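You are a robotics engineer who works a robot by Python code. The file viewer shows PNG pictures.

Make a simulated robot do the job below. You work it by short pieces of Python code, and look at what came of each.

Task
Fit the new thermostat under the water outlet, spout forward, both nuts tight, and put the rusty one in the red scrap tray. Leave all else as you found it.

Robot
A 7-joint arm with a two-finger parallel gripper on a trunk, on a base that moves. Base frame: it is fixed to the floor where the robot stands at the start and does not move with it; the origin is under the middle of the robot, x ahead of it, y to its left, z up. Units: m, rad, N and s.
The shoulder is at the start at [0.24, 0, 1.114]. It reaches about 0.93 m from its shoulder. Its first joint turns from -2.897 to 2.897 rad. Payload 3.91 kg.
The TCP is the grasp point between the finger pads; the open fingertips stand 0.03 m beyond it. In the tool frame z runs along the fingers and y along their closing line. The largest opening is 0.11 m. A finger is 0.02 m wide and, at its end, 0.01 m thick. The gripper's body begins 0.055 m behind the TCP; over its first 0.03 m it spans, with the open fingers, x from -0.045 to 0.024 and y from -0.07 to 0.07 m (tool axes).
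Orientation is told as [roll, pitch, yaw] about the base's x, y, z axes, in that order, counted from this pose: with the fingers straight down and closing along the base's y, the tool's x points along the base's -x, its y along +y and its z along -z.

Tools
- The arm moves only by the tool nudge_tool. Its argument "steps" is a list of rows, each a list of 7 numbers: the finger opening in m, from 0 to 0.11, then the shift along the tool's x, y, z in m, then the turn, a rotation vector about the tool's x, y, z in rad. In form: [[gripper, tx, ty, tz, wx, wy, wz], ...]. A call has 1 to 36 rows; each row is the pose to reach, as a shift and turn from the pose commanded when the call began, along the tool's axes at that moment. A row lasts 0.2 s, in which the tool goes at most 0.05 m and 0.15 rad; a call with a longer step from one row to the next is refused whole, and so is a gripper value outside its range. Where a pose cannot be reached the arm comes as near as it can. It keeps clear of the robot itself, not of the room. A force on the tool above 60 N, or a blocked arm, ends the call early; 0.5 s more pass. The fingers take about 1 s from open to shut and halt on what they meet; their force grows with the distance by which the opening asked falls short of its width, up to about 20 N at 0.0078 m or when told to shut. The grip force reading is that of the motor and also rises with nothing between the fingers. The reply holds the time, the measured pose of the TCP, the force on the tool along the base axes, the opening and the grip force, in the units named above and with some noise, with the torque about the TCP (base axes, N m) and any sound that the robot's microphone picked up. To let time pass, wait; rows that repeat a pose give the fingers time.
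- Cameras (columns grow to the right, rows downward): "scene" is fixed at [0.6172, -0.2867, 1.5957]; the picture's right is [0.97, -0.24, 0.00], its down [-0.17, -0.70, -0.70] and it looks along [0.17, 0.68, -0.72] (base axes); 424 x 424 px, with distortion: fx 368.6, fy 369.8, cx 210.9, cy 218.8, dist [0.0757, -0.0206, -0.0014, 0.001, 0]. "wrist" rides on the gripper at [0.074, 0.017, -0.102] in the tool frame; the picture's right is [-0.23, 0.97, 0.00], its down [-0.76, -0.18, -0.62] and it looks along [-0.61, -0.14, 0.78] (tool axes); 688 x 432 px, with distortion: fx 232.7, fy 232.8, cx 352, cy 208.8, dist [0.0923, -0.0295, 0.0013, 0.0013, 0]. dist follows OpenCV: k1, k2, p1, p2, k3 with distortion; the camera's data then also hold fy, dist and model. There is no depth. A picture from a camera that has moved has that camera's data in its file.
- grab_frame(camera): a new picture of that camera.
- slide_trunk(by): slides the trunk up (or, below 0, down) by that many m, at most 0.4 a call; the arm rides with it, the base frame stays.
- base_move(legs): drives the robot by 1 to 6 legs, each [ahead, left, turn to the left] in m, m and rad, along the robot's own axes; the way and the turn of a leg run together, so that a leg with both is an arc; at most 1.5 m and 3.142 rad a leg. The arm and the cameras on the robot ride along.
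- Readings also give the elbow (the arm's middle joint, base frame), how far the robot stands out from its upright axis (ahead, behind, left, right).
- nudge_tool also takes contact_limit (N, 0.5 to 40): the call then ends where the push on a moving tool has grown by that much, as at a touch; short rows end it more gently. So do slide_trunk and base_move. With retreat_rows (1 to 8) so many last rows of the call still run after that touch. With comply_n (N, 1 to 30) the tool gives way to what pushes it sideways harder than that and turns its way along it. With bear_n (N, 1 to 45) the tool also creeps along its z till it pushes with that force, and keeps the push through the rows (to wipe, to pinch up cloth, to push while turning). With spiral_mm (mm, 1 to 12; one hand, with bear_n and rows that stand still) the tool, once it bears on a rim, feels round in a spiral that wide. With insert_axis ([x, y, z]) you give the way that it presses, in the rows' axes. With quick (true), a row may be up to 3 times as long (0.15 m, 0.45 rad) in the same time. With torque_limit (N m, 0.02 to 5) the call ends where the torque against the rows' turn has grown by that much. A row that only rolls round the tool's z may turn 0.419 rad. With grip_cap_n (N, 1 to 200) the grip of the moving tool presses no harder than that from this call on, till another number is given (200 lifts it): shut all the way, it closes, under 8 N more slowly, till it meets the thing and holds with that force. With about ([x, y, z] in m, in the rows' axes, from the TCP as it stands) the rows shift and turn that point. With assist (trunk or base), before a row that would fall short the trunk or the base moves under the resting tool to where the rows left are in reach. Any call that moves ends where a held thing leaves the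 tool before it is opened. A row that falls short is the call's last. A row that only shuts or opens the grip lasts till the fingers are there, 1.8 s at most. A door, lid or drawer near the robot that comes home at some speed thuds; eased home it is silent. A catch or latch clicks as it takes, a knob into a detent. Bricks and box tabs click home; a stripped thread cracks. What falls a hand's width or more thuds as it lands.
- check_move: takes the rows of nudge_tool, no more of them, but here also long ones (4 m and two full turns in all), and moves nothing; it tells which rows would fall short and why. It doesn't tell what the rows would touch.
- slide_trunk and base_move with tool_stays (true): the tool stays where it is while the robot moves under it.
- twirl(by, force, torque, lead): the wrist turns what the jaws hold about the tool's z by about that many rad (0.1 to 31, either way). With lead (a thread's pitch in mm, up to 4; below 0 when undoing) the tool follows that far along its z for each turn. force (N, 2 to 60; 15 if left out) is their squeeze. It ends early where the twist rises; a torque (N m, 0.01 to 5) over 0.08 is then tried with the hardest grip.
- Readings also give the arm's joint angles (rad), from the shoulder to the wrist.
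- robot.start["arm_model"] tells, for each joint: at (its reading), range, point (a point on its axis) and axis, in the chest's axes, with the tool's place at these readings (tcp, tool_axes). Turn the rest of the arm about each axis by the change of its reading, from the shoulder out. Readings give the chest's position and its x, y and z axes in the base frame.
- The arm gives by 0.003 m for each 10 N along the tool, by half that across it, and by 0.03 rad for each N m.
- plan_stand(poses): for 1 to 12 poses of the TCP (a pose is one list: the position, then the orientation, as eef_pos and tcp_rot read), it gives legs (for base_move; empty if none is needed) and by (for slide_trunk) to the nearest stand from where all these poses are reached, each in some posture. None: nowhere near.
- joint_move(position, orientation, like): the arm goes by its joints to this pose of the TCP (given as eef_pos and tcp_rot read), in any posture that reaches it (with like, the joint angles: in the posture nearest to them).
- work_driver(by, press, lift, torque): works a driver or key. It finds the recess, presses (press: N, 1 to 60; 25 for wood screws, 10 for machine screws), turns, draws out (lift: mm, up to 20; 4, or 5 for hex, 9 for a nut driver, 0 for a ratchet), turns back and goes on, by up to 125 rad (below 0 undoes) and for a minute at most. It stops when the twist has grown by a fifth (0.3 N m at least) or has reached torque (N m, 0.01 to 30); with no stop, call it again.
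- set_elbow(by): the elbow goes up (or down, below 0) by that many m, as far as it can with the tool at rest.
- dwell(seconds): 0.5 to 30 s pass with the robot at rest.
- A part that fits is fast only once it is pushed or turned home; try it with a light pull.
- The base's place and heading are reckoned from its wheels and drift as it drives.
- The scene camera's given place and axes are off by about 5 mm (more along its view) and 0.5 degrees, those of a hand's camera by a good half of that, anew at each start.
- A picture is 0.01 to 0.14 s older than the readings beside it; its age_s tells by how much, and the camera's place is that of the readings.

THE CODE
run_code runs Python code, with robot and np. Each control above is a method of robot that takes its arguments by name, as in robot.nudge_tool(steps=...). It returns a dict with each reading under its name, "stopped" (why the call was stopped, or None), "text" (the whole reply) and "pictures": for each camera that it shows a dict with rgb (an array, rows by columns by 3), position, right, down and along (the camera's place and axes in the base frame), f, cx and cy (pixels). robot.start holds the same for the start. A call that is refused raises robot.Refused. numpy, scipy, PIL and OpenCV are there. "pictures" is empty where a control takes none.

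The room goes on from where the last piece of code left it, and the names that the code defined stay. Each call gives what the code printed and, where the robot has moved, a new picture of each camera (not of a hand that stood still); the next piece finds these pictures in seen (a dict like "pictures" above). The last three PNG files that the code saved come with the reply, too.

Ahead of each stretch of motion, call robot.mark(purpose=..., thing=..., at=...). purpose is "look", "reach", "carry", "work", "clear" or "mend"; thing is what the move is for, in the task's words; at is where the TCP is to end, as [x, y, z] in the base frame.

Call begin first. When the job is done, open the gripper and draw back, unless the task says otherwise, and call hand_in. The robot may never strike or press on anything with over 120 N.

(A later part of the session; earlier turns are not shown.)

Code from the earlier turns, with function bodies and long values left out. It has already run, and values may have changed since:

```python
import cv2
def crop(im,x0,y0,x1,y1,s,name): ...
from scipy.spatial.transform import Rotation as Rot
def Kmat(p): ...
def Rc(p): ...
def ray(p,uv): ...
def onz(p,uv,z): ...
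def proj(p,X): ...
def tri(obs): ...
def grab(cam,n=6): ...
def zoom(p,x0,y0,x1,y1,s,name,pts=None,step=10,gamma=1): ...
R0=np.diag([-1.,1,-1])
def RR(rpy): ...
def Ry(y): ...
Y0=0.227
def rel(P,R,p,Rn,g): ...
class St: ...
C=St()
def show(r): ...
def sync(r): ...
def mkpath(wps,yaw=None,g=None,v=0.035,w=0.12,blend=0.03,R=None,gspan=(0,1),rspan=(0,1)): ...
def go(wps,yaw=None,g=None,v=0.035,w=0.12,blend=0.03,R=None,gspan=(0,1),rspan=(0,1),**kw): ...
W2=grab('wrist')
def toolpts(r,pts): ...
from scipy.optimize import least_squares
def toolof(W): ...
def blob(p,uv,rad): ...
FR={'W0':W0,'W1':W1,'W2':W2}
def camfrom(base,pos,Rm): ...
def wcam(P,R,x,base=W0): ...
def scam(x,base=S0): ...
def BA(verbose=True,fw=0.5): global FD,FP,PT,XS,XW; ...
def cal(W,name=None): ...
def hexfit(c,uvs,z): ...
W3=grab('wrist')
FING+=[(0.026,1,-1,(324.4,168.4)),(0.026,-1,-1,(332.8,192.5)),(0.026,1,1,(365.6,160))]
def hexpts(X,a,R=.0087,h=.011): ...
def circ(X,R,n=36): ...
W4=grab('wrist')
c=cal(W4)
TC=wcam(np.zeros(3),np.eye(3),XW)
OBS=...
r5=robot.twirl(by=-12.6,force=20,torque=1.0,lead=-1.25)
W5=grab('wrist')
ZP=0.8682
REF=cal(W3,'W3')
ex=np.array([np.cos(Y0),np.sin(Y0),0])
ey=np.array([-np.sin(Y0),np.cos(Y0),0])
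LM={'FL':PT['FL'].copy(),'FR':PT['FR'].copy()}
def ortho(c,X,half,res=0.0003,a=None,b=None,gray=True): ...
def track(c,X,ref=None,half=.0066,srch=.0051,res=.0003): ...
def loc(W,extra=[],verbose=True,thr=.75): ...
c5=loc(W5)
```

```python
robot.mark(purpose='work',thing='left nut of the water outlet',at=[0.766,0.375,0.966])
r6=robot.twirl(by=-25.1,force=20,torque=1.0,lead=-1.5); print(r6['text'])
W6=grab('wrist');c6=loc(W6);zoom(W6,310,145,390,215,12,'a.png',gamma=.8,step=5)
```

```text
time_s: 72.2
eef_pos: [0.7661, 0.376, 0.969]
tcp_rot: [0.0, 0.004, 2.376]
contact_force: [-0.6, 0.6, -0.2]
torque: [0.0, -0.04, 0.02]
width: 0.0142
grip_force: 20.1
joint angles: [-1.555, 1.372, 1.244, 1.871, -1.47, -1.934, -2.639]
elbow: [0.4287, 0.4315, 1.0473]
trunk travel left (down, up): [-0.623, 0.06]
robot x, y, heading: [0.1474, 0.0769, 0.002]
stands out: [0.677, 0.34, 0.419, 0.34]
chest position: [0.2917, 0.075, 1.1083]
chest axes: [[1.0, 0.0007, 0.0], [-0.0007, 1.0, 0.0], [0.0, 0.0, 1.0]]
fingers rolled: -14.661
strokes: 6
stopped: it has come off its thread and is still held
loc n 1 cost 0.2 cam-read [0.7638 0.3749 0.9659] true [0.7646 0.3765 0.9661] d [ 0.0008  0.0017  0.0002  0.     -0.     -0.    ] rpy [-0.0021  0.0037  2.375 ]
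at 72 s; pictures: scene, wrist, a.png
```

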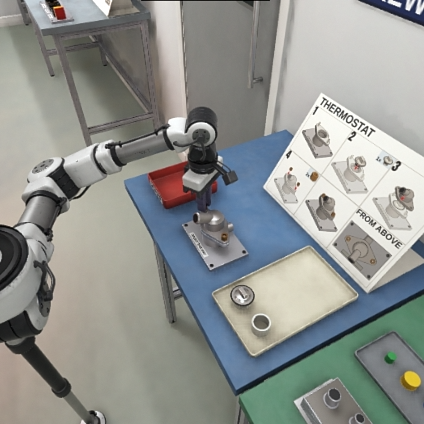

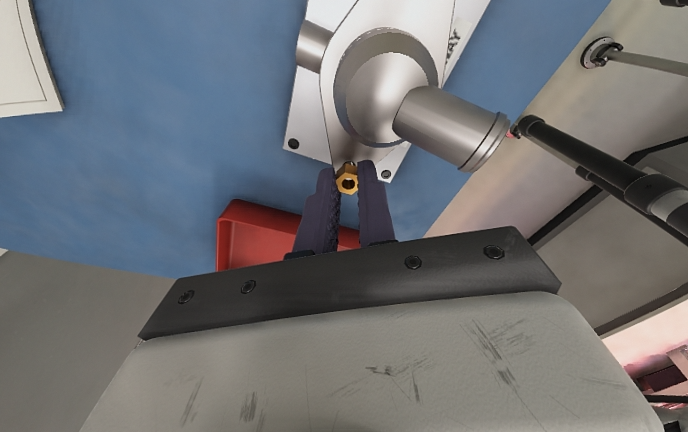

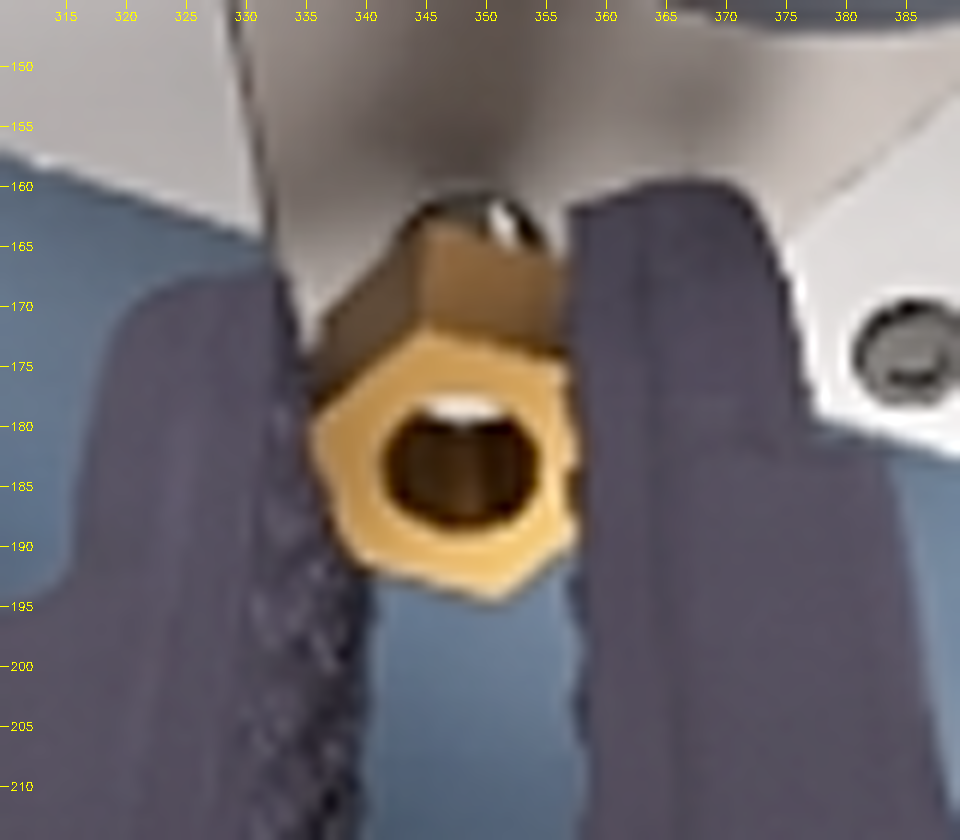

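```python
zoom(W6,275,125,405,195,8,'a.png',pts=proj(cal(W6),list(PT.values())),step=5)
print({n:np.round(proj(cal(W6),PT[n])[0],1).tolist() for n in ['FL','BL','cFL','cBL']})
SC=scam(XS)
H=(PT['nL']+PT['nR'])/2
def T(x,y,z): return np.r_[(H+x*ex+y*ey)[:2],z]
def toT(X): return np.array([(X-H)@ex,(X-H)@ey,X[2]])
for uv in [(212,293),(310,245),(358,295),(253,356)]: print(toT(onz(SC,uv,.875)))
print(toT(tri([(SC,(212,293)),(cal(W2,'W2'),(160,131))])[0]),toT(tri([(SC,(253,356)),(cal(W2,'W2'),(51,163))])[0]))
zoom(W6,280,0,520,200,4,'b.png',step=20)
```

```text
{'FL': [384.1, 175.1], 'BL': [290.8, 144.9], 'cFL': [387.6, 183.2], 'cBL': [278.8, 147.6]}
[-0.0813 -0.149   0.875 ]
[ 0.2057 -0.1356  0.875 ]
[ 0.2103 -0.3013  0.875 ]
[-0.0744 -0.3152  0.875 ]
[-0.0809 -0.1465  0.8705] [-0.0735 -0.3138  0.8706]
at 72 s; pictures: a.png, b.png
```

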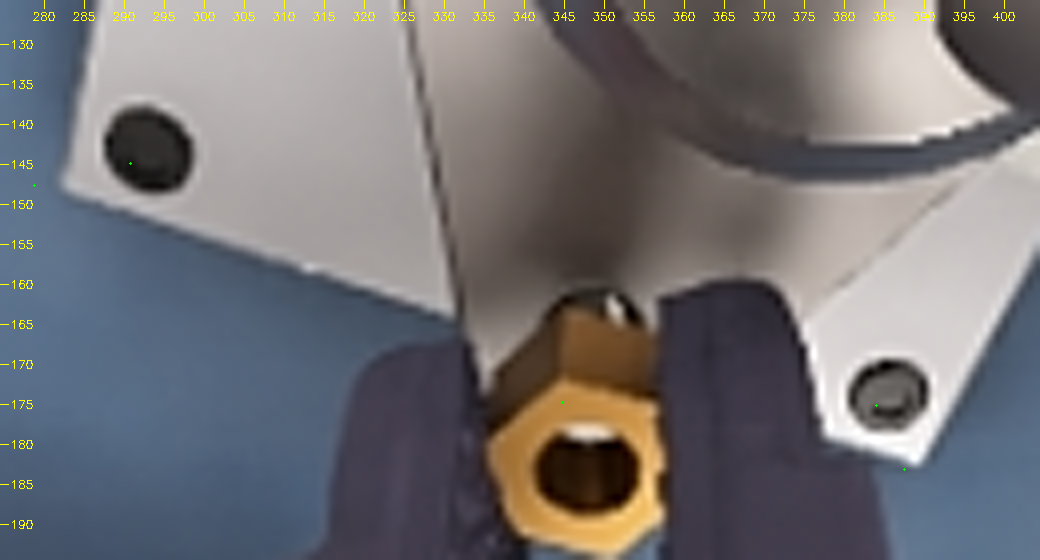

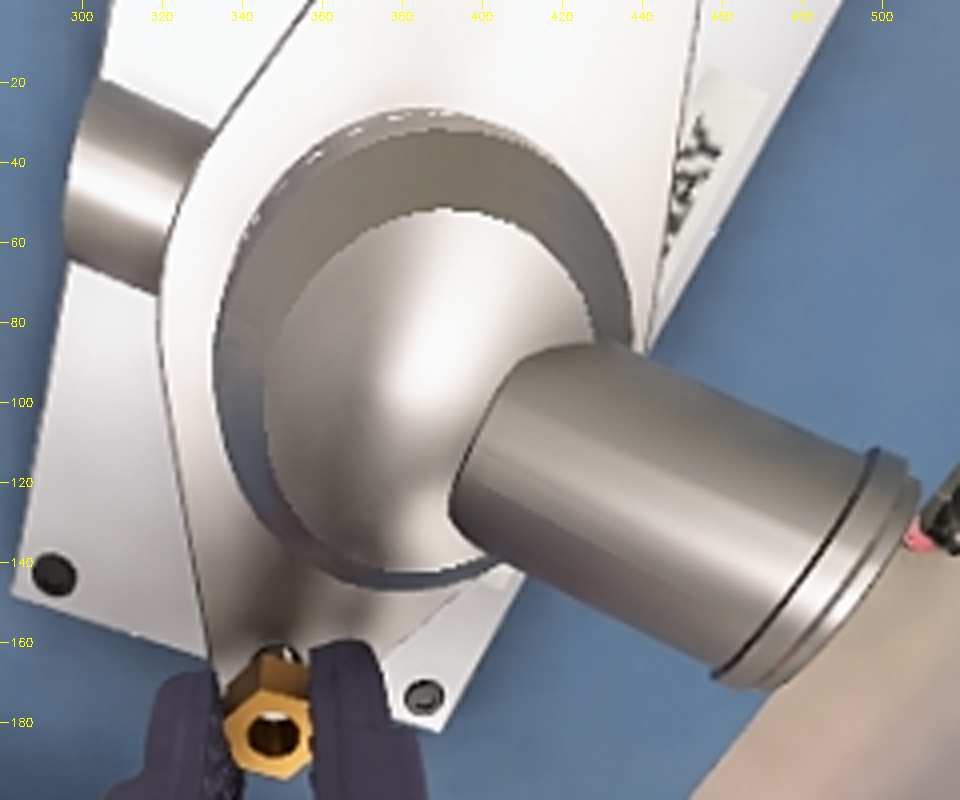

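```python
FR['W6']=W6
OBS+=[('W6','FL',(385.6,173.9)),('W6','BL',(293.1,143.2)),('W6','cFL',(389.5,182.7)),('W6','cBL',(281.8,148.2))]
FING+=[(0.0142,1,-1,(332.3,166.7)),(0.0142,1,1,(356.6,161.7))]
BA()
C.P=np.array([0.7660,0.3756,0.9675]);C.R=RR([-0.001,0.004,2.3755]);C.g=0.0
NL=T(0.048,-0.185,0.93)
robot.mark(purpose='carry',thing='left nut of the water outlet',at=[NL[0],NL[1],0.897])
r7=go([[0.766,0.3756,1.04],T(0.048,-0.10,1.04),T(0.048,-0.185,0.99),NL],yaw=Y0,blend=0.045,rspan=(0.2,0.92),w=0.14,v=0.04)
W7=grab('wrist');S7=grab('scene');zoom(W7,310,145,390,215,12,'a.png',gamma=.8,step=5)
```

```text
XW [ 0.0039  0.0039 -0.0025  0.0029  0.0005 -0.002 ] [0.0005 0.0004 0.0011 0.0024 0.0022 0.0023] 
XS [ 0.0019 -0.0036  0.0072 -0.0066 -0.0022 -0.0009] 
FP [0.0098 0.0008 0.0305] cost 16.600405730628687
BL [0.8048 0.4068 0.8702] [0.0005 0.0005 0.0015]
FL [0.7154 0.3858 0.8699] [0.0004 0.0004 0.0014]
FR [0.7503 0.2379 0.871 ] [0.0006 0.0008 0.0016]
cBL [0.8113 0.4174 0.8689] [0.0005 0.0005 0.0015]
cFL [0.7053 0.3922 0.8684] [0.0004 0.0004 0.0014]
cFR [0.7446 0.2266 0.8683] [0.0006 0.0009 0.0016]
cup [0.8133 0.0575 0.889 ] [0.0012 0.0017 0.0019]
nL [0.7662 0.375  0.9338] [0.0007 0.0003 0.0015]
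nR [0.7907 0.2693 0.9351] [0.0008 0.0007 0.0014]
sp [0.7294 0.3109 0.9702] [0.0006 0.0006 0.0014]
tc [0.568  0.6334 0.8541] [0.0015 0.0023 0.0033]
W0 [ 0.0028  0.0022  0.0001  0.0002 -0.0002 -0.0002]
W1 [ 0.0002  0.0002 -0.      0.0001 -0.      0.0005]
W2 [-0.0004 -0.0001 -0.0006  0.0005  0.0004 -0.    ]
W3 [-0.0005 -0.0001  0.0003 -0.0007  0.0005 -0.0001]
W4 [ 0.0003 -0.0006 -0.0002 -0.     -0.0003  0.    ]
W6 [ 0.0003  0.0007  0.0003  0.0006 -0.0003 -0.0001]
[('S', {}), ('W0', {}), ('W1', {}), ('W2', {}), ('W3', {}), ('W4', {}), ('W6', {}), ('fing', [[-0.2, 0.1], [0.0, 0.1], [-0.0, 0.3], [0.2, -0.1], [0.0, -0.2], [0.2, 0.0], [-0.1, 0.2], [-0.1, 0.0], [-0.2, 0.0], [0.1, -0.3], [0.7, -0.1], [0.1, -0.1]])]
{'stopped': None, 'time_s': 78.6, 'eef_pos': [0.8671, 0.1539, 0.93], 'tcp_rot': [-0.003, 0.005, 0.228], 'contact_force': [0.6, -0.1, -0.7], 'torque': [-0.01, 0.01, 0.01], 'width': 0.0142, 'grip_force': 19.7, 'joint angles': [-1.096, 1.557, 1.491, 1.873, -1.587, -1.653, -1.004], 'elbow': [0.5876, 0.3784, 1.1062], "joints allow a turn about the tool's z of": [4.014, -1.92], 'chest position': [0.2904, 0.0755, 1.1097]}
at 79 s; pictures: scene, wrist, a.png
```

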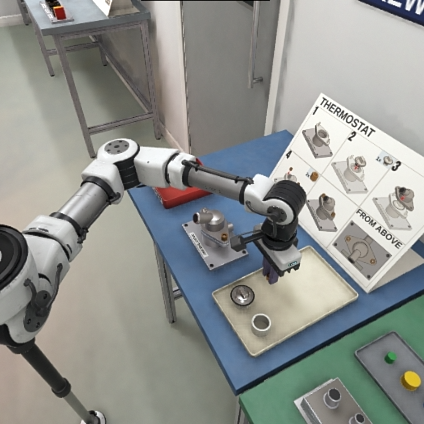

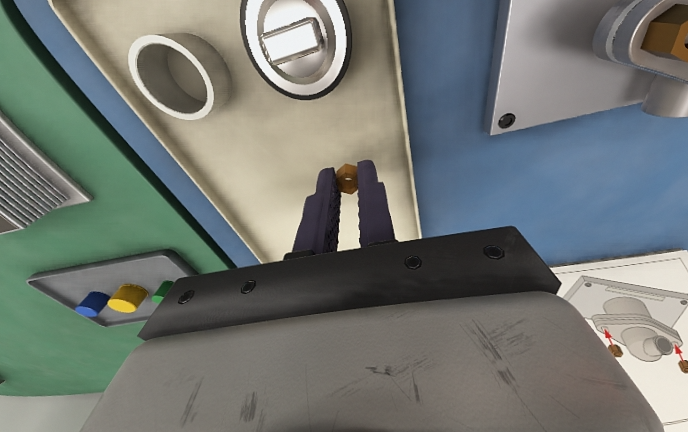

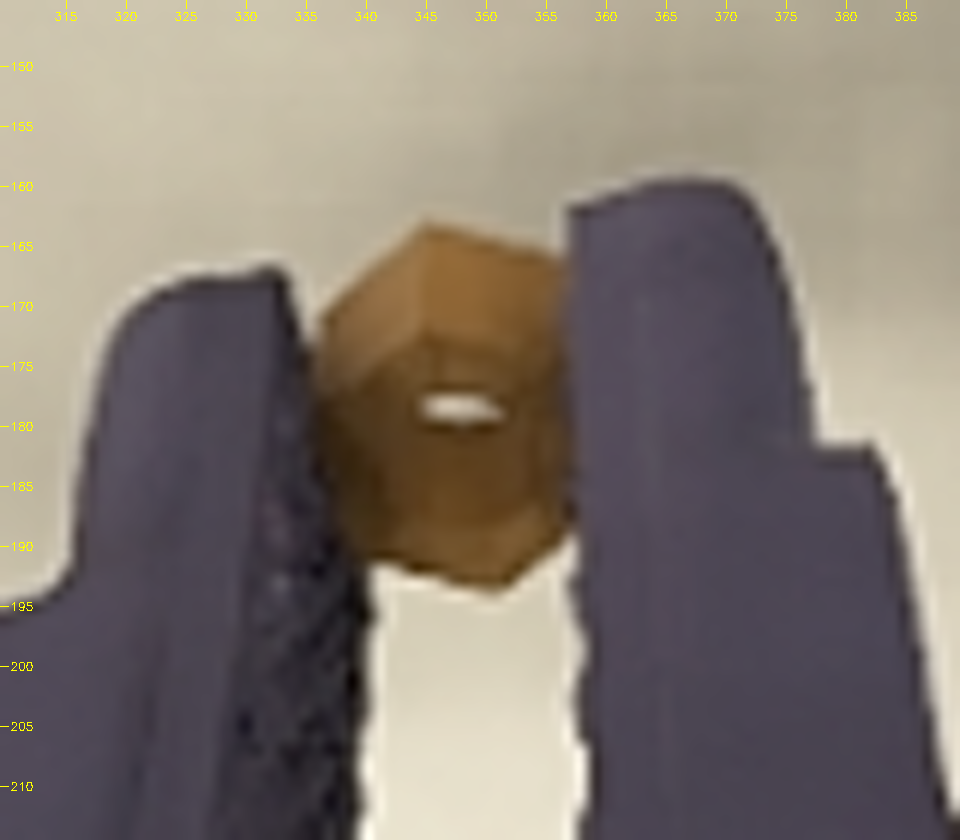

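```python
def down(z1,z2,lim=3,fine=0.001,xy=None,g=None,**kw):
    xy=C.P[:2] if xy is None else np.array(xy)[:2]
    n1=max(1,int(np.ceil((C.P[2]-z1)/.005)));n2=int(np.ceil((z1-z2)/fine))
    ps=[C.P+(np.r_[xy,z1]-C.P)*(i+1)/n1 for i in range(n1)]+[np.r_[xy,z1+(z2-z1)*(i+1)/n2] for i in range(n2)]
    Rn=kw.pop('R',None);Rn=C.R if Rn is None else Rn
    if g is not None:C.g=g
    r=robot.nudge_tool(steps=[rel(C.P,C.R,p,Rn,C.g) for p in ps],contact_limit=lim,**kw)
    C.P=ps[-1].copy();C.R=Rn;C.last=r
    if r['stopped']:
        zc=toolof(robot.grab_frame(camera='wrist')['pictures']['wrist'])[0];print('camread',zc)
        C.P[2]=(r['eef_pos'][2]+zc[2])/2
    show(r);return r
C.R=RR([-0.002,0.004,0.228])
r8=down(0.902,0.887,R=Ry(Y0))
W8=grab('wrist');zoom(W8,310,145,390,215,12,'a.png',gamma=.8,step=5)
```

```text
camread [0.8652 0.1539 0.8959]
{'stopped': "stopped in row 16: the force on the tool changed by as much as was asked; the commanded pose now lies on the row's line, as far along as the tool got", 'time_s': 82.2, 'eef_pos': [0.866, 0.1521, 0.897], 'tcp_rot': [0.004, -0.005, 0.226], 'contact_force': [-1.0, 0.2, -0.3], 'torque': [-0.02, 0.03, -0.02], 'width': 0.0142, 'grip_force': 19.3, 'joint angles': [-1.101, 1.508, 1.543, 1.885, -1.513, -1.616, -1.007], 'elbow': [0.583, 0.3809, 1.0888], "joints allow a turn about the tool's z of": [4.014, -2.094], 'chest position': [0.2903, 0.0755, 1.1097], 'stopped in row 16': "the force on the tool changed by as much as was asked; the commanded pose now lies on the row's line, as far along as the tool got"}
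at 82 s; pictures: scene, wrist, a.png
```

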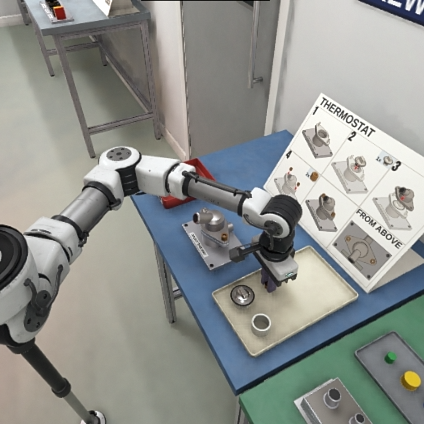

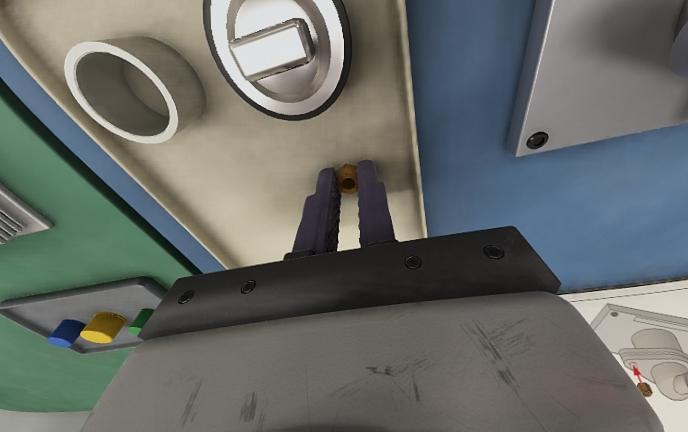

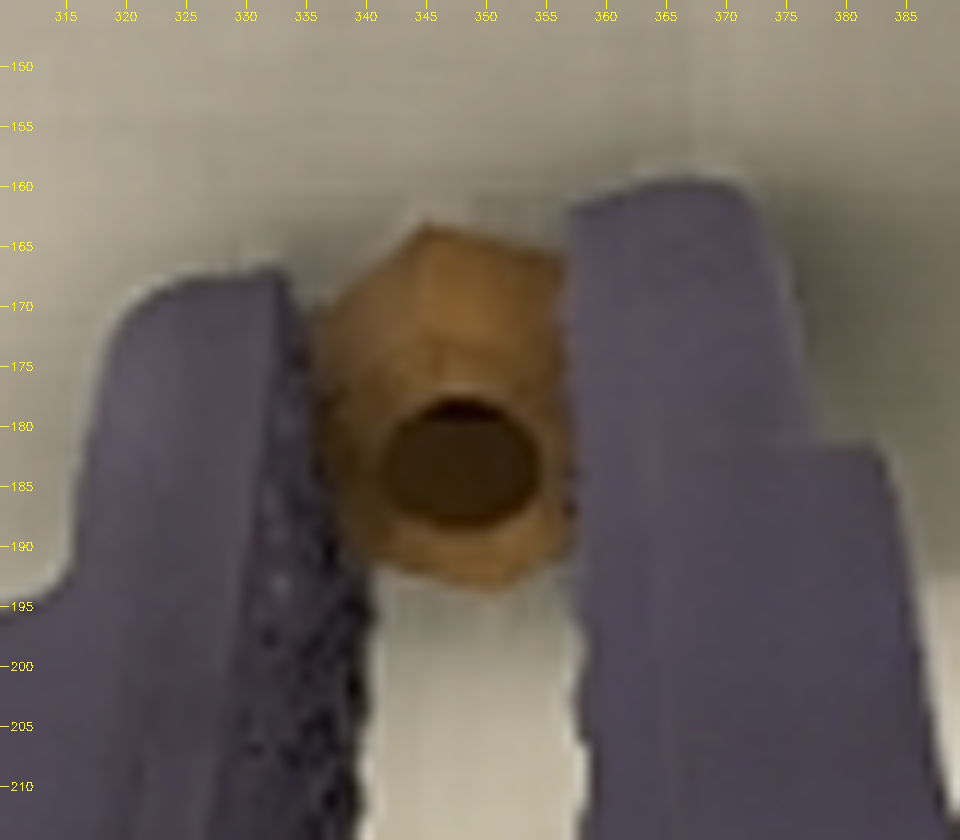

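```python
NLP=C.P.copy();print(NLP)
C.R=RR([0.002,-0.003,0.2265])
def grip(g,**kw):
    r=robot.nudge_tool(steps=[[g,0,0,0,0,0,0]],**kw);C.g=g;C.last=r;show(r);return r
robot.mark(purpose='clear',thing='left nut of the water outlet',at=list(C.P))
grip(0.026)
W9=grab('wrist')
nR=PT['nR'].copy()
robot.mark(purpose='reach',thing='right nut of the water outlet',at=[nR[0],nR[1],0.955])
r10=go([np.r_[C.P[:2],1.005],np.r_[nR[:2],1.005],np.r_[nR[:2],0.975]],yaw=Y0,v=0.03)
REF=cal(W3,'W3');LM={'FL':PT['FL'].copy(),'FR':PT['FR'].copy()}
for i,u in enumerate([(245,101),(262,96),(280,92),(296,87),(310,84)]): LM['t%d'%i]=onz(REF,u,ZP)
W10=grab('wrist');c10=loc(W10)
zoom(W10,310,135,390,205,12,'a.png',pts=proj(c10,hexpts(PT['nR'],Y0)+circ(PT['nR'],.0043)),gamma=.8,step=5)
zoom(W10,290,0,620,220,3,'b.png',pts=proj(c10,list(PT.values())),step=20)
zoom(W9,310,145,390,215,8,'c.png',gamma=.8,step=5)
```

```text
[0.867  0.1533 0.8964]
{'stopped': None, 'time_s': 83.2, 'eef_pos': [0.866, 0.1521, 0.897], 'tcp_rot': [0.004, -0.005, 0.226], 'contact_force': [-0.1, 0.5, -0.7], 'mean force': [-0.01, 0.05, 0.19], 'torque': [0.02, 0.04, 0.01], 'width': 0.0262, 'grip_force': 0.2, 'joint angles': [-1.101, 1.508, 1.543, 1.885, -1.513, -1.616, -1.007], 'elbow': [0.583, 0.3809, 1.0888], "joints allow a turn about the tool's z of": [4.014, -2.094], 'chest position': [0.2903, 0.0755, 1.1097]}
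{'stopped': None, 'time_s': 86.8, 'eef_pos': [0.7905, 0.2699, 0.9755], 'tcp_rot': [0.004, -0.005, 0.226], 'contact_force': [0.1, -0.2, -0.3], 'torque': [-0.01, 0.01, -0.02], 'width': 0.0262, 'grip_force': 0.1, 'joint angles': [-1.45, 1.616, 1.408, 2.0, -1.674, -1.698, -0.785], 'elbow': [0.4665, 0.4306, 1.1299], "joints allow a turn about the tool's z of": [3.665, -2.269], 'chest position': [0.2903, 0.0755, 1.1092]}
loc n 7 cost 8.8 cam-read [0.7898 0.269  0.9744] true [0.7903 0.2683 0.9746] d [ 0.0005 -0.0007  0.0002  0.0005  0.0001  0.0003] rpy [ 0.003  -0.0059  0.2262]
at 87 s; pictures: scene, wrist, a.png, b.png, c.png
```

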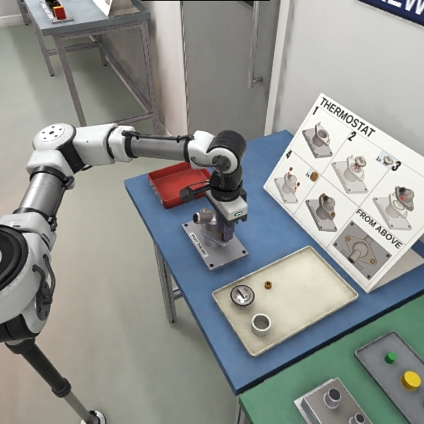

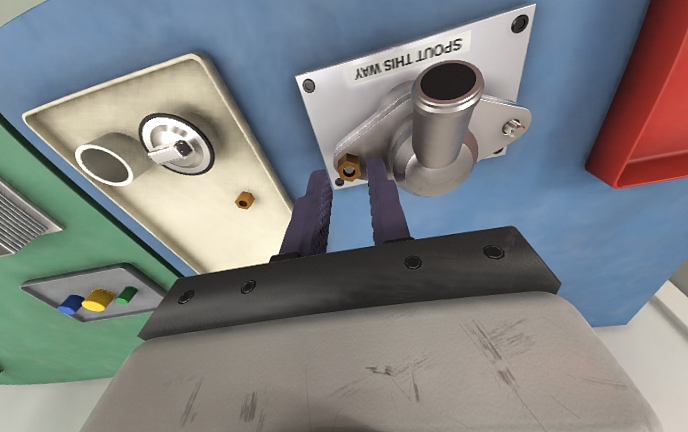

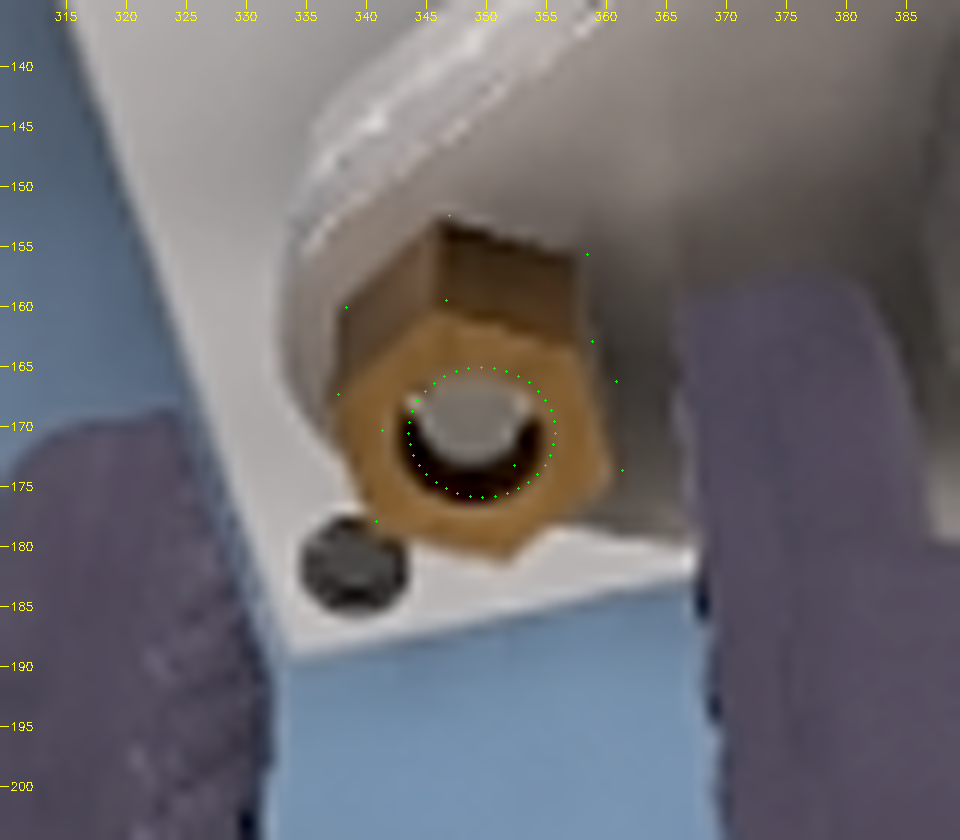

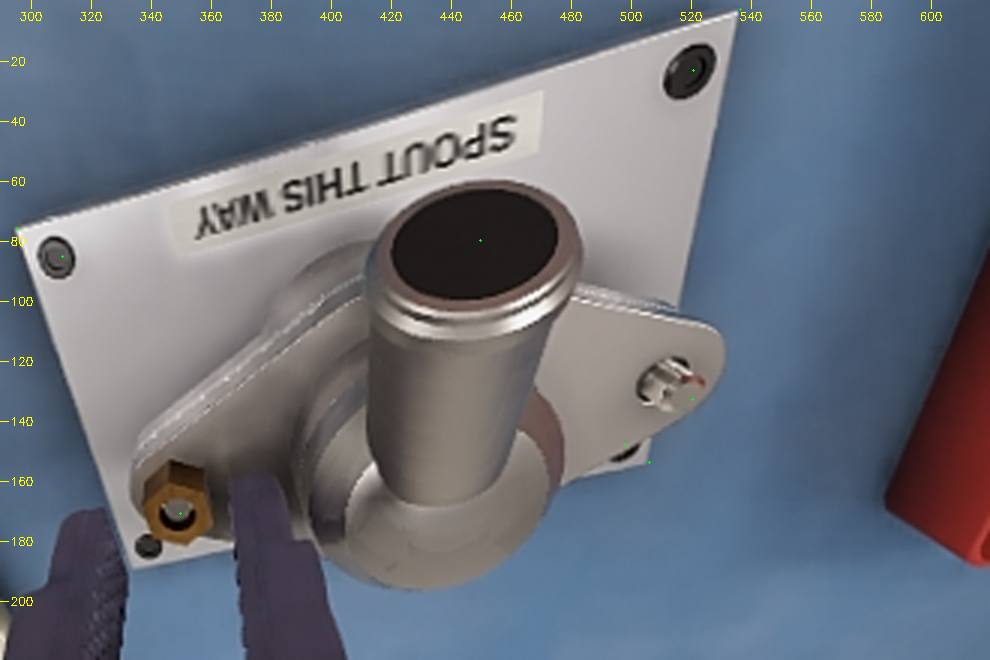

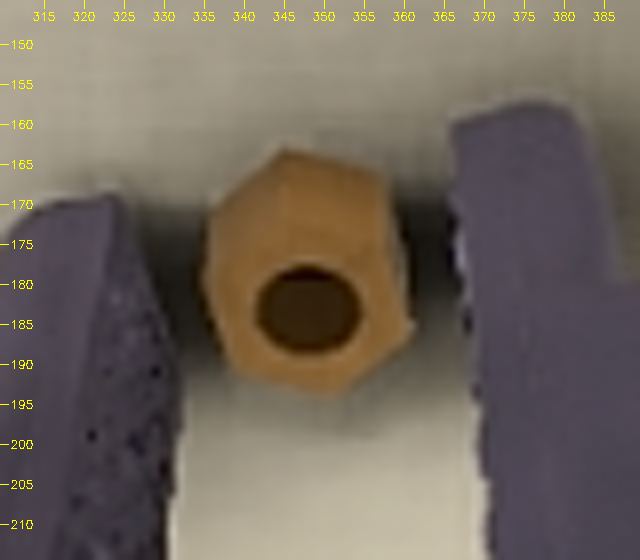

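```python
FR['W10']=W10
OBS+=[('W10','nR',(348.8,171.1)),('W10','BR',(339.1,181.6)),('W10','cBR',(333.6,189.5)),('S','cBR',(248.3,252.7)),('W10','FL',blob(W10,(519.3,23.3),13)),('W10','FR',blob(W10,(308.6,85.4),8.5)),('W10','cFR',(295,76)),('W10','cFL',(535.8,3.3))]
BA()
P10=toolof(W10)[0]+FD['W10'][:3];print(P10,C.P)
C.P=P10.copy();C.R=RR([0.002,-0.003,0.2265])
r11=go([np.r_[PT['nR'][:2],0.955]],yaw=Y0,v=0.008,contact_limit=5); W11=grab('wrist')
TC=wcam(np.zeros(3),np.eye(3),XW)
zoom(W11,310,145,390,215,12,'a.png',pts=proj(TC,circ([0,0,.0215],.0043)),gamma=.8,step=5)
```

```text
XW [ 0.004   0.004  -0.0025  0.0024  0.0003 -0.0016] [0.0005 0.0004 0.0011 0.0022 0.0021 0.0021] 
XS [ 0.0042 -0.0028  0.0061 -0.0072 -0.0043  0.0022] 
FP [0.0098 0.0008 0.0304] cost 20.835943332057507
BL [0.8047 0.4067 0.8704] [0.0005 0.0005 0.0014]
BR [0.8392 0.2582 0.8715] [0.001  0.0006 0.0019]
FL [0.7154 0.3859 0.87  ] [0.0004 0.0004 0.0013]
FR [0.7505 0.2372 0.8701] [0.0005 0.0006 0.0015]
cBL [0.8112 0.4173 0.869 ] [0.0005 0.0005 0.0014]
cBR [0.8496 0.2519 0.8709] [0.0011 0.0006 0.0019]
cFL [0.7053 0.3923 0.8686] [0.0004 0.0004 0.0013]
cFR [0.7444 0.2269 0.8687] [0.0005 0.0006 0.0015]
cup [0.8129 0.0576 0.8891] [0.001  0.0013 0.0018]
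nL [0.7663 0.375  0.9337] [0.0007 0.0003 0.0015]
nR [0.7906 0.2693 0.9352] [0.0006 0.0004 0.0013]
sp [0.7294 0.3108 0.97  ] [0.0005 0.0005 0.0013]
tc [0.5681 0.6335 0.8542] [0.0015 0.0022 0.0031]
W0 [ 0.0027  0.0024  0.0001  0.0002 -0.0002 -0.0003]
W1 [ 0.0001  0.0002 -0.0001  0.0003  0.      0.0005]
W2 [-0.0005 -0.0001 -0.0006  0.0005  0.0005 -0.0004]
W3 [-0.0006 -0.0002  0.0004 -0.0007  0.0007 -0.0003]
W4 [ 0.0003 -0.0006 -0.0001 -0.     -0.0002 -0.0001]
W6 [ 0.0003  0.0008  0.0003  0.0006 -0.0003 -0.0001]
W10 [ 0.0001 -0.     -0.     -0.0002 -0.0005  0.0006]
[('S', {}), ('W0', {}), ('W1', {}), ('W2', {}), ('W3', {}), ('W4', {}), ('W6', {}), ('W10', {}), ('fing', [[-0.2, 0.2], [0.1, 0.2], [-0.0, 0.2], [0.3, -0.1], [0.0, -0.2], [0.2, 0.0], [-0.1, 0.2], [-0.1, 0.0], [-0.2, 0.0], [0.1, -0.3], [0.7, -0.1], [0.1, -0.1]])]
[0.7899 0.269  0.9744] [0.7907 0.2693 0.975 ]
{'stopped': None, 'time_s': 88.0, 'eef_pos': [0.7898, 0.2697, 0.9557], 'tcp_rot': [0.002, 0.003, 0.227], 'contact_force': [-0.4, 0.8, 0.4], 'torque': [-0.01, 0.02, 0.02], 'width': 0.0262, 'grip_force': 0.4, 'joint angles': [-1.45, 1.597, 1.45, 2.002, -1.646, -1.67, -0.782], 'elbow': [0.4688, 0.4296, 1.1227], "joints allow a turn about the tool's z of": [3.665, -2.269], 'chest position': [0.2907, 0.0757, 1.1092]}
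at 88 s; pictures: scene, wrist, a.png
```

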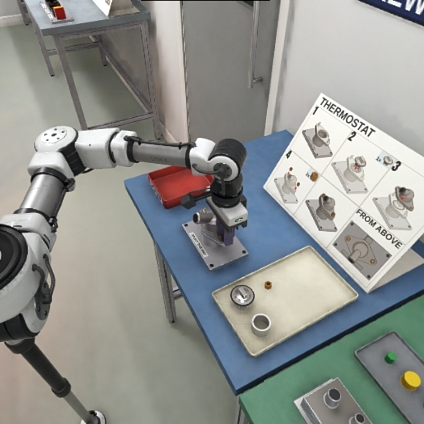

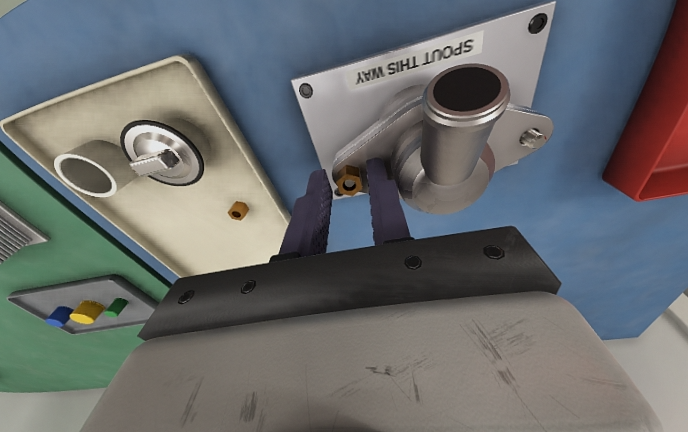

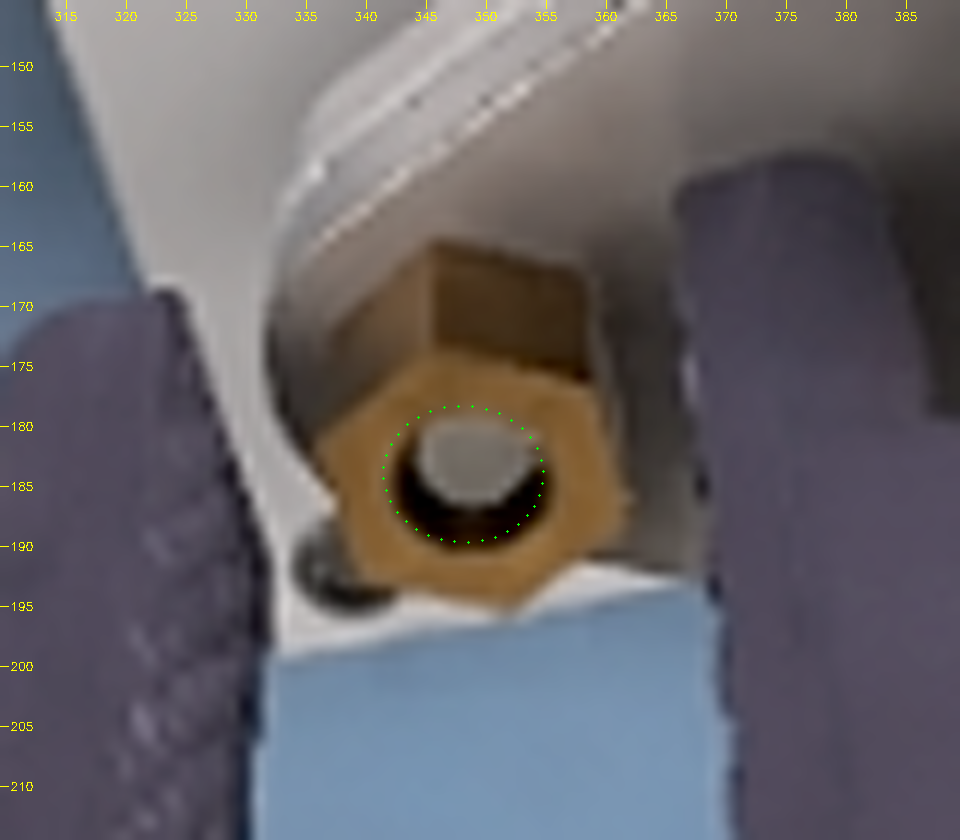

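```python
robot.mark(purpose='work',thing='right nut of the water outlet',at=[0.7906,0.2693,0.967])
r12=robot.twirl(by=-30.37,force=20,torque=1.0,lead=-1.5); print(r12['text'])
W12=grab('wrist');print(toolof(W12)[0]);zoom(W12,310,145,390,215,12,'a.png',pts=proj(TC,circ([0,0,.0215],.0043)),gamma=.8,step=5)
```

```text
time_s: 148.1
eef_pos: [0.7906, 0.2702, 0.9676]
tcp_rot: [0.001, 0.004, 2.152]
contact_force: [-0.4, -0.5, 0.0]
torque: [0.04, 0.01, 0.0]
width: 0.0144
grip_force: 20.1
joint angles: [-1.401, 1.358, 1.271, 2.002, -1.497, -1.925, -2.707]
elbow: [0.4861, 0.4169, 1.0447]
trunk travel left (down, up): [-0.629, 0.053]
robot x, y, heading: [0.1474, 0.0769, 0.002]
stands out: [0.699, 0.34, 0.417, 0.34]
chest position: [0.291, 0.0755, 1.1143]
chest axes: [[1.0, 0.0007, 0.0], [-0.0007, 1.0, 0.0], [0.0, 0.0, 1.0]]
fingers rolled: -27.053
strokes: 10
stopped: it has come off its thread and is still held
[0.7894 0.2696 0.9658]
at 148 s; pictures: scene, wrist, a.png
```

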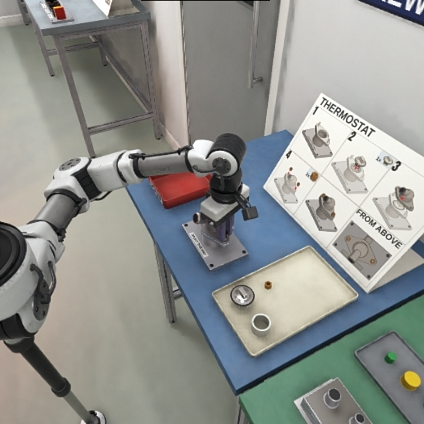

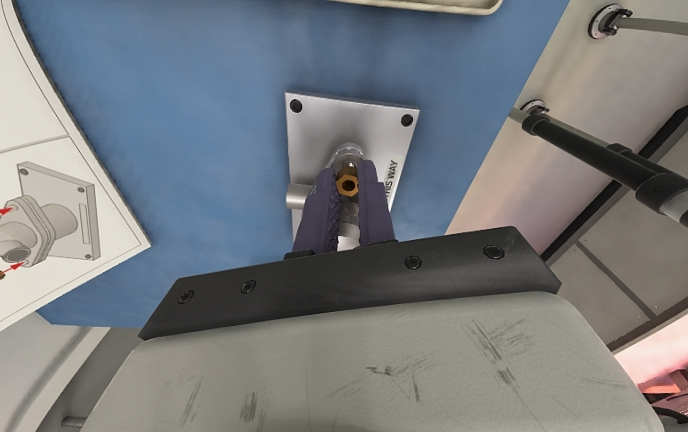

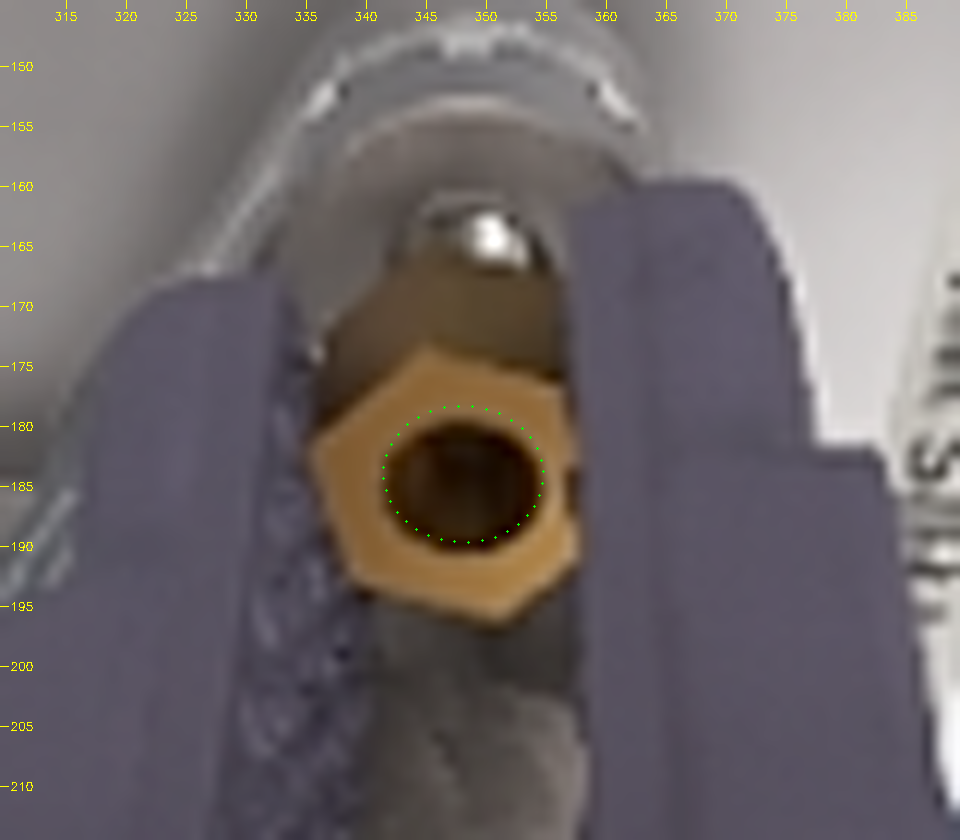

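```python
FR['W12']=W12
OBS+=[('W12','BR',blob(W12,(296,106),9)),('W12','FR',blob(W12,(407,120),8.5))]
BA(False);print(XW,PT['nL'],PT['nR'],FD['W12'])
C.P=toolof(W12)[0]+FD['W12'][:3];print(C.P);C.R=RR([0.0005,0.002,2.152]);C.g=0.0
NR=T(0.048,-0.235,0.915)
robot.mark(purpose='carry',thing='right nut of the water outlet',at=[NR[0],NR[1],0.896])
r13=go([np.r_[C.P[:2],1.01],np.r_[NR[:2],0.99],NR],yaw=Y0,blend=0.028,rspan=(0.15,0.95),w=0.14,v=0.04)
W13=grab('wrist')
r14=down(0.900,0.888)
W14=grab('wrist');zoom(W14,310,145,390,215,12,'a.png',pts=proj(TC,circ([0,0,.0215],.0043)),gamma=.8,step=5)
```

```text
[ 0.004   0.004  -0.0025  0.0023 -0.     -0.0017] [0.7663 0.3749 0.9338] [0.7905 0.2693 0.9354] [ 0.0001 -0.     -0.0001  0.     -0.0001  0.0001]
[0.7895 0.2696 0.9657]
{'stopped': None, 'time_s': 153.2, 'eef_pos': [0.8786, 0.105, 0.9169], 'tcp_rot': [0.0, 0.002, 0.23], 'contact_force': [-0.5, -0.1, -0.3], 'torque': [-0.01, 0.04, -0.01], 'width': 0.0144, 'grip_force': 20.0, 'joint angles': [-0.984, 1.557, 1.539, 1.852, -1.569, -1.607, -1.098], 'elbow': [0.6158, 0.3547, 1.1074], "joints allow a turn about the tool's z of": [4.014, -1.92], 'chest position': [0.2916, 0.0742, 1.1127]}
camread [0.8809 0.1056 0.8952]
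{'stopped': "stopped in row 15: the force on the tool changed by as much as was asked; the commanded pose now lies on the row's line, as far along as the tool got", 'time_s': 156.7, 'eef_pos': [0.8782, 0.1045, 0.8943], 'tcp_rot': [0.0, 0.0, 0.232], 'contact_force': [-0.2, 1.0, -0.5], 'torque': [-0.01, 0.01, -0.02], 'width': 0.0144, 'grip_force': 20.0, 'joint angles': [-0.986, 1.524, 1.569, 1.85, -1.529, -1.587, -1.096], 'elbow': [0.6178, 0.3559, 1.0967], "joints allow a turn about the tool's z of": [4.014, -1.92], 'chest position': [0.2915, 0.0742, 1.1126], 'stopped in row 15': "the force on the tool changed by as much as was asked; the commanded pose now lies on the row's line, as far along as the tool got"}
at 157 s; pictures: scene, wrist, a.png
```

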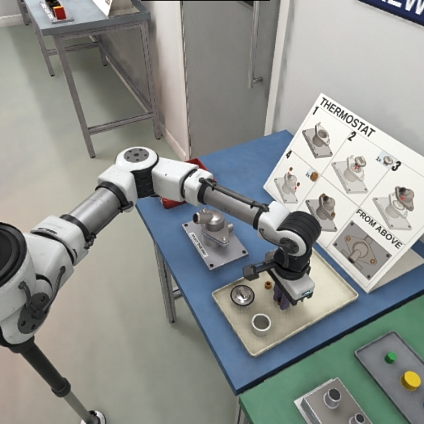

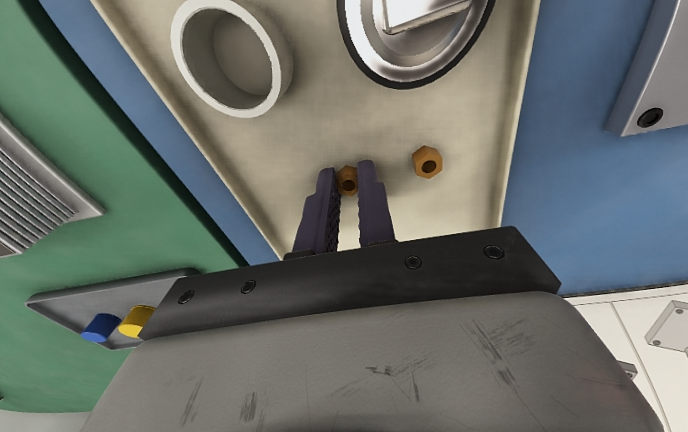

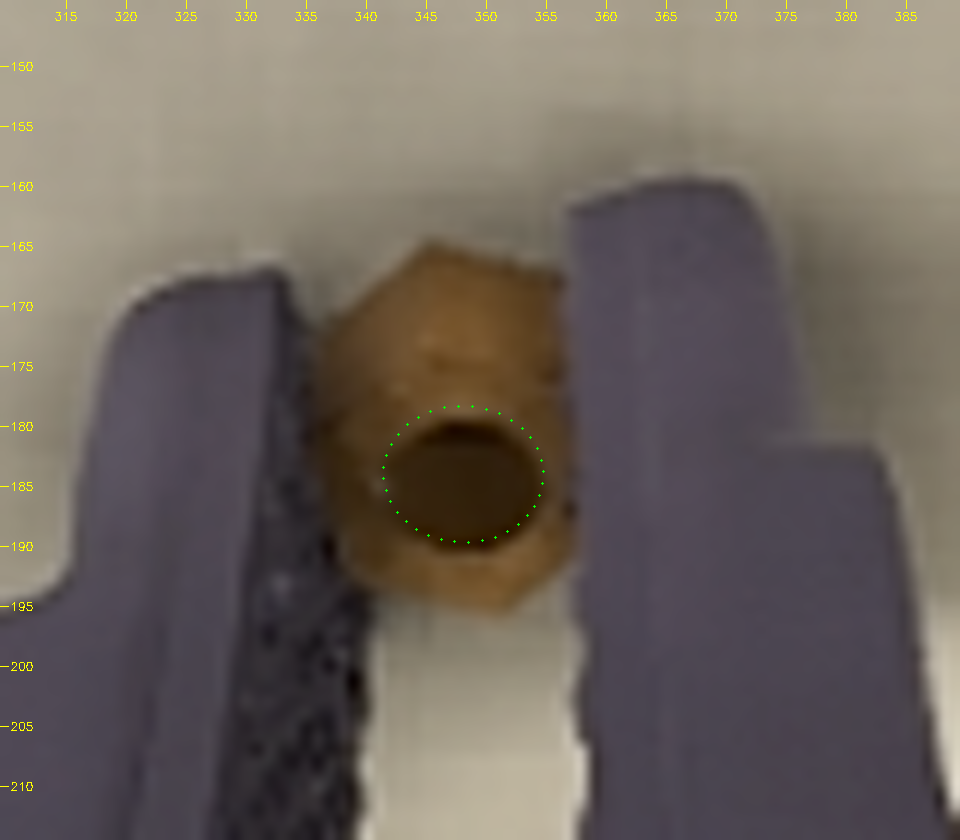

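```python
NRP=C.P.copy();H=(PT['nL']+PT['nR'])/2;print(H,np.linalg.norm(PT['nL']-PT['nR']),np.arctan2(*(PT['nL']-PT['nR'])[:2]))
pts=circ(T(0,0,.923),.0235,60)+circ(T(0,0,.948),.0235,60)+circ(np.r_[PT['nL'][:2],.923],.005,20)+circ(np.r_[PT['nL'][:2],.9315],.003,20)
zoom(W6,310,10,460,190,5,'a.png',pts=proj(cal(W6,'W6'),pts),step=20)
zoom(W10,370,90,540,205,6,'b.png',pts=proj(cal(W10,'W10'),pts),step=20)
zoom(W8,190,0,370,130,5,'c.png',step=20)
```

```text
[0.7784 0.3221 0.9346] 0.10835372088747067 -0.22537670129476528
at 157 s; pictures: a.png, b.png, c.png
```

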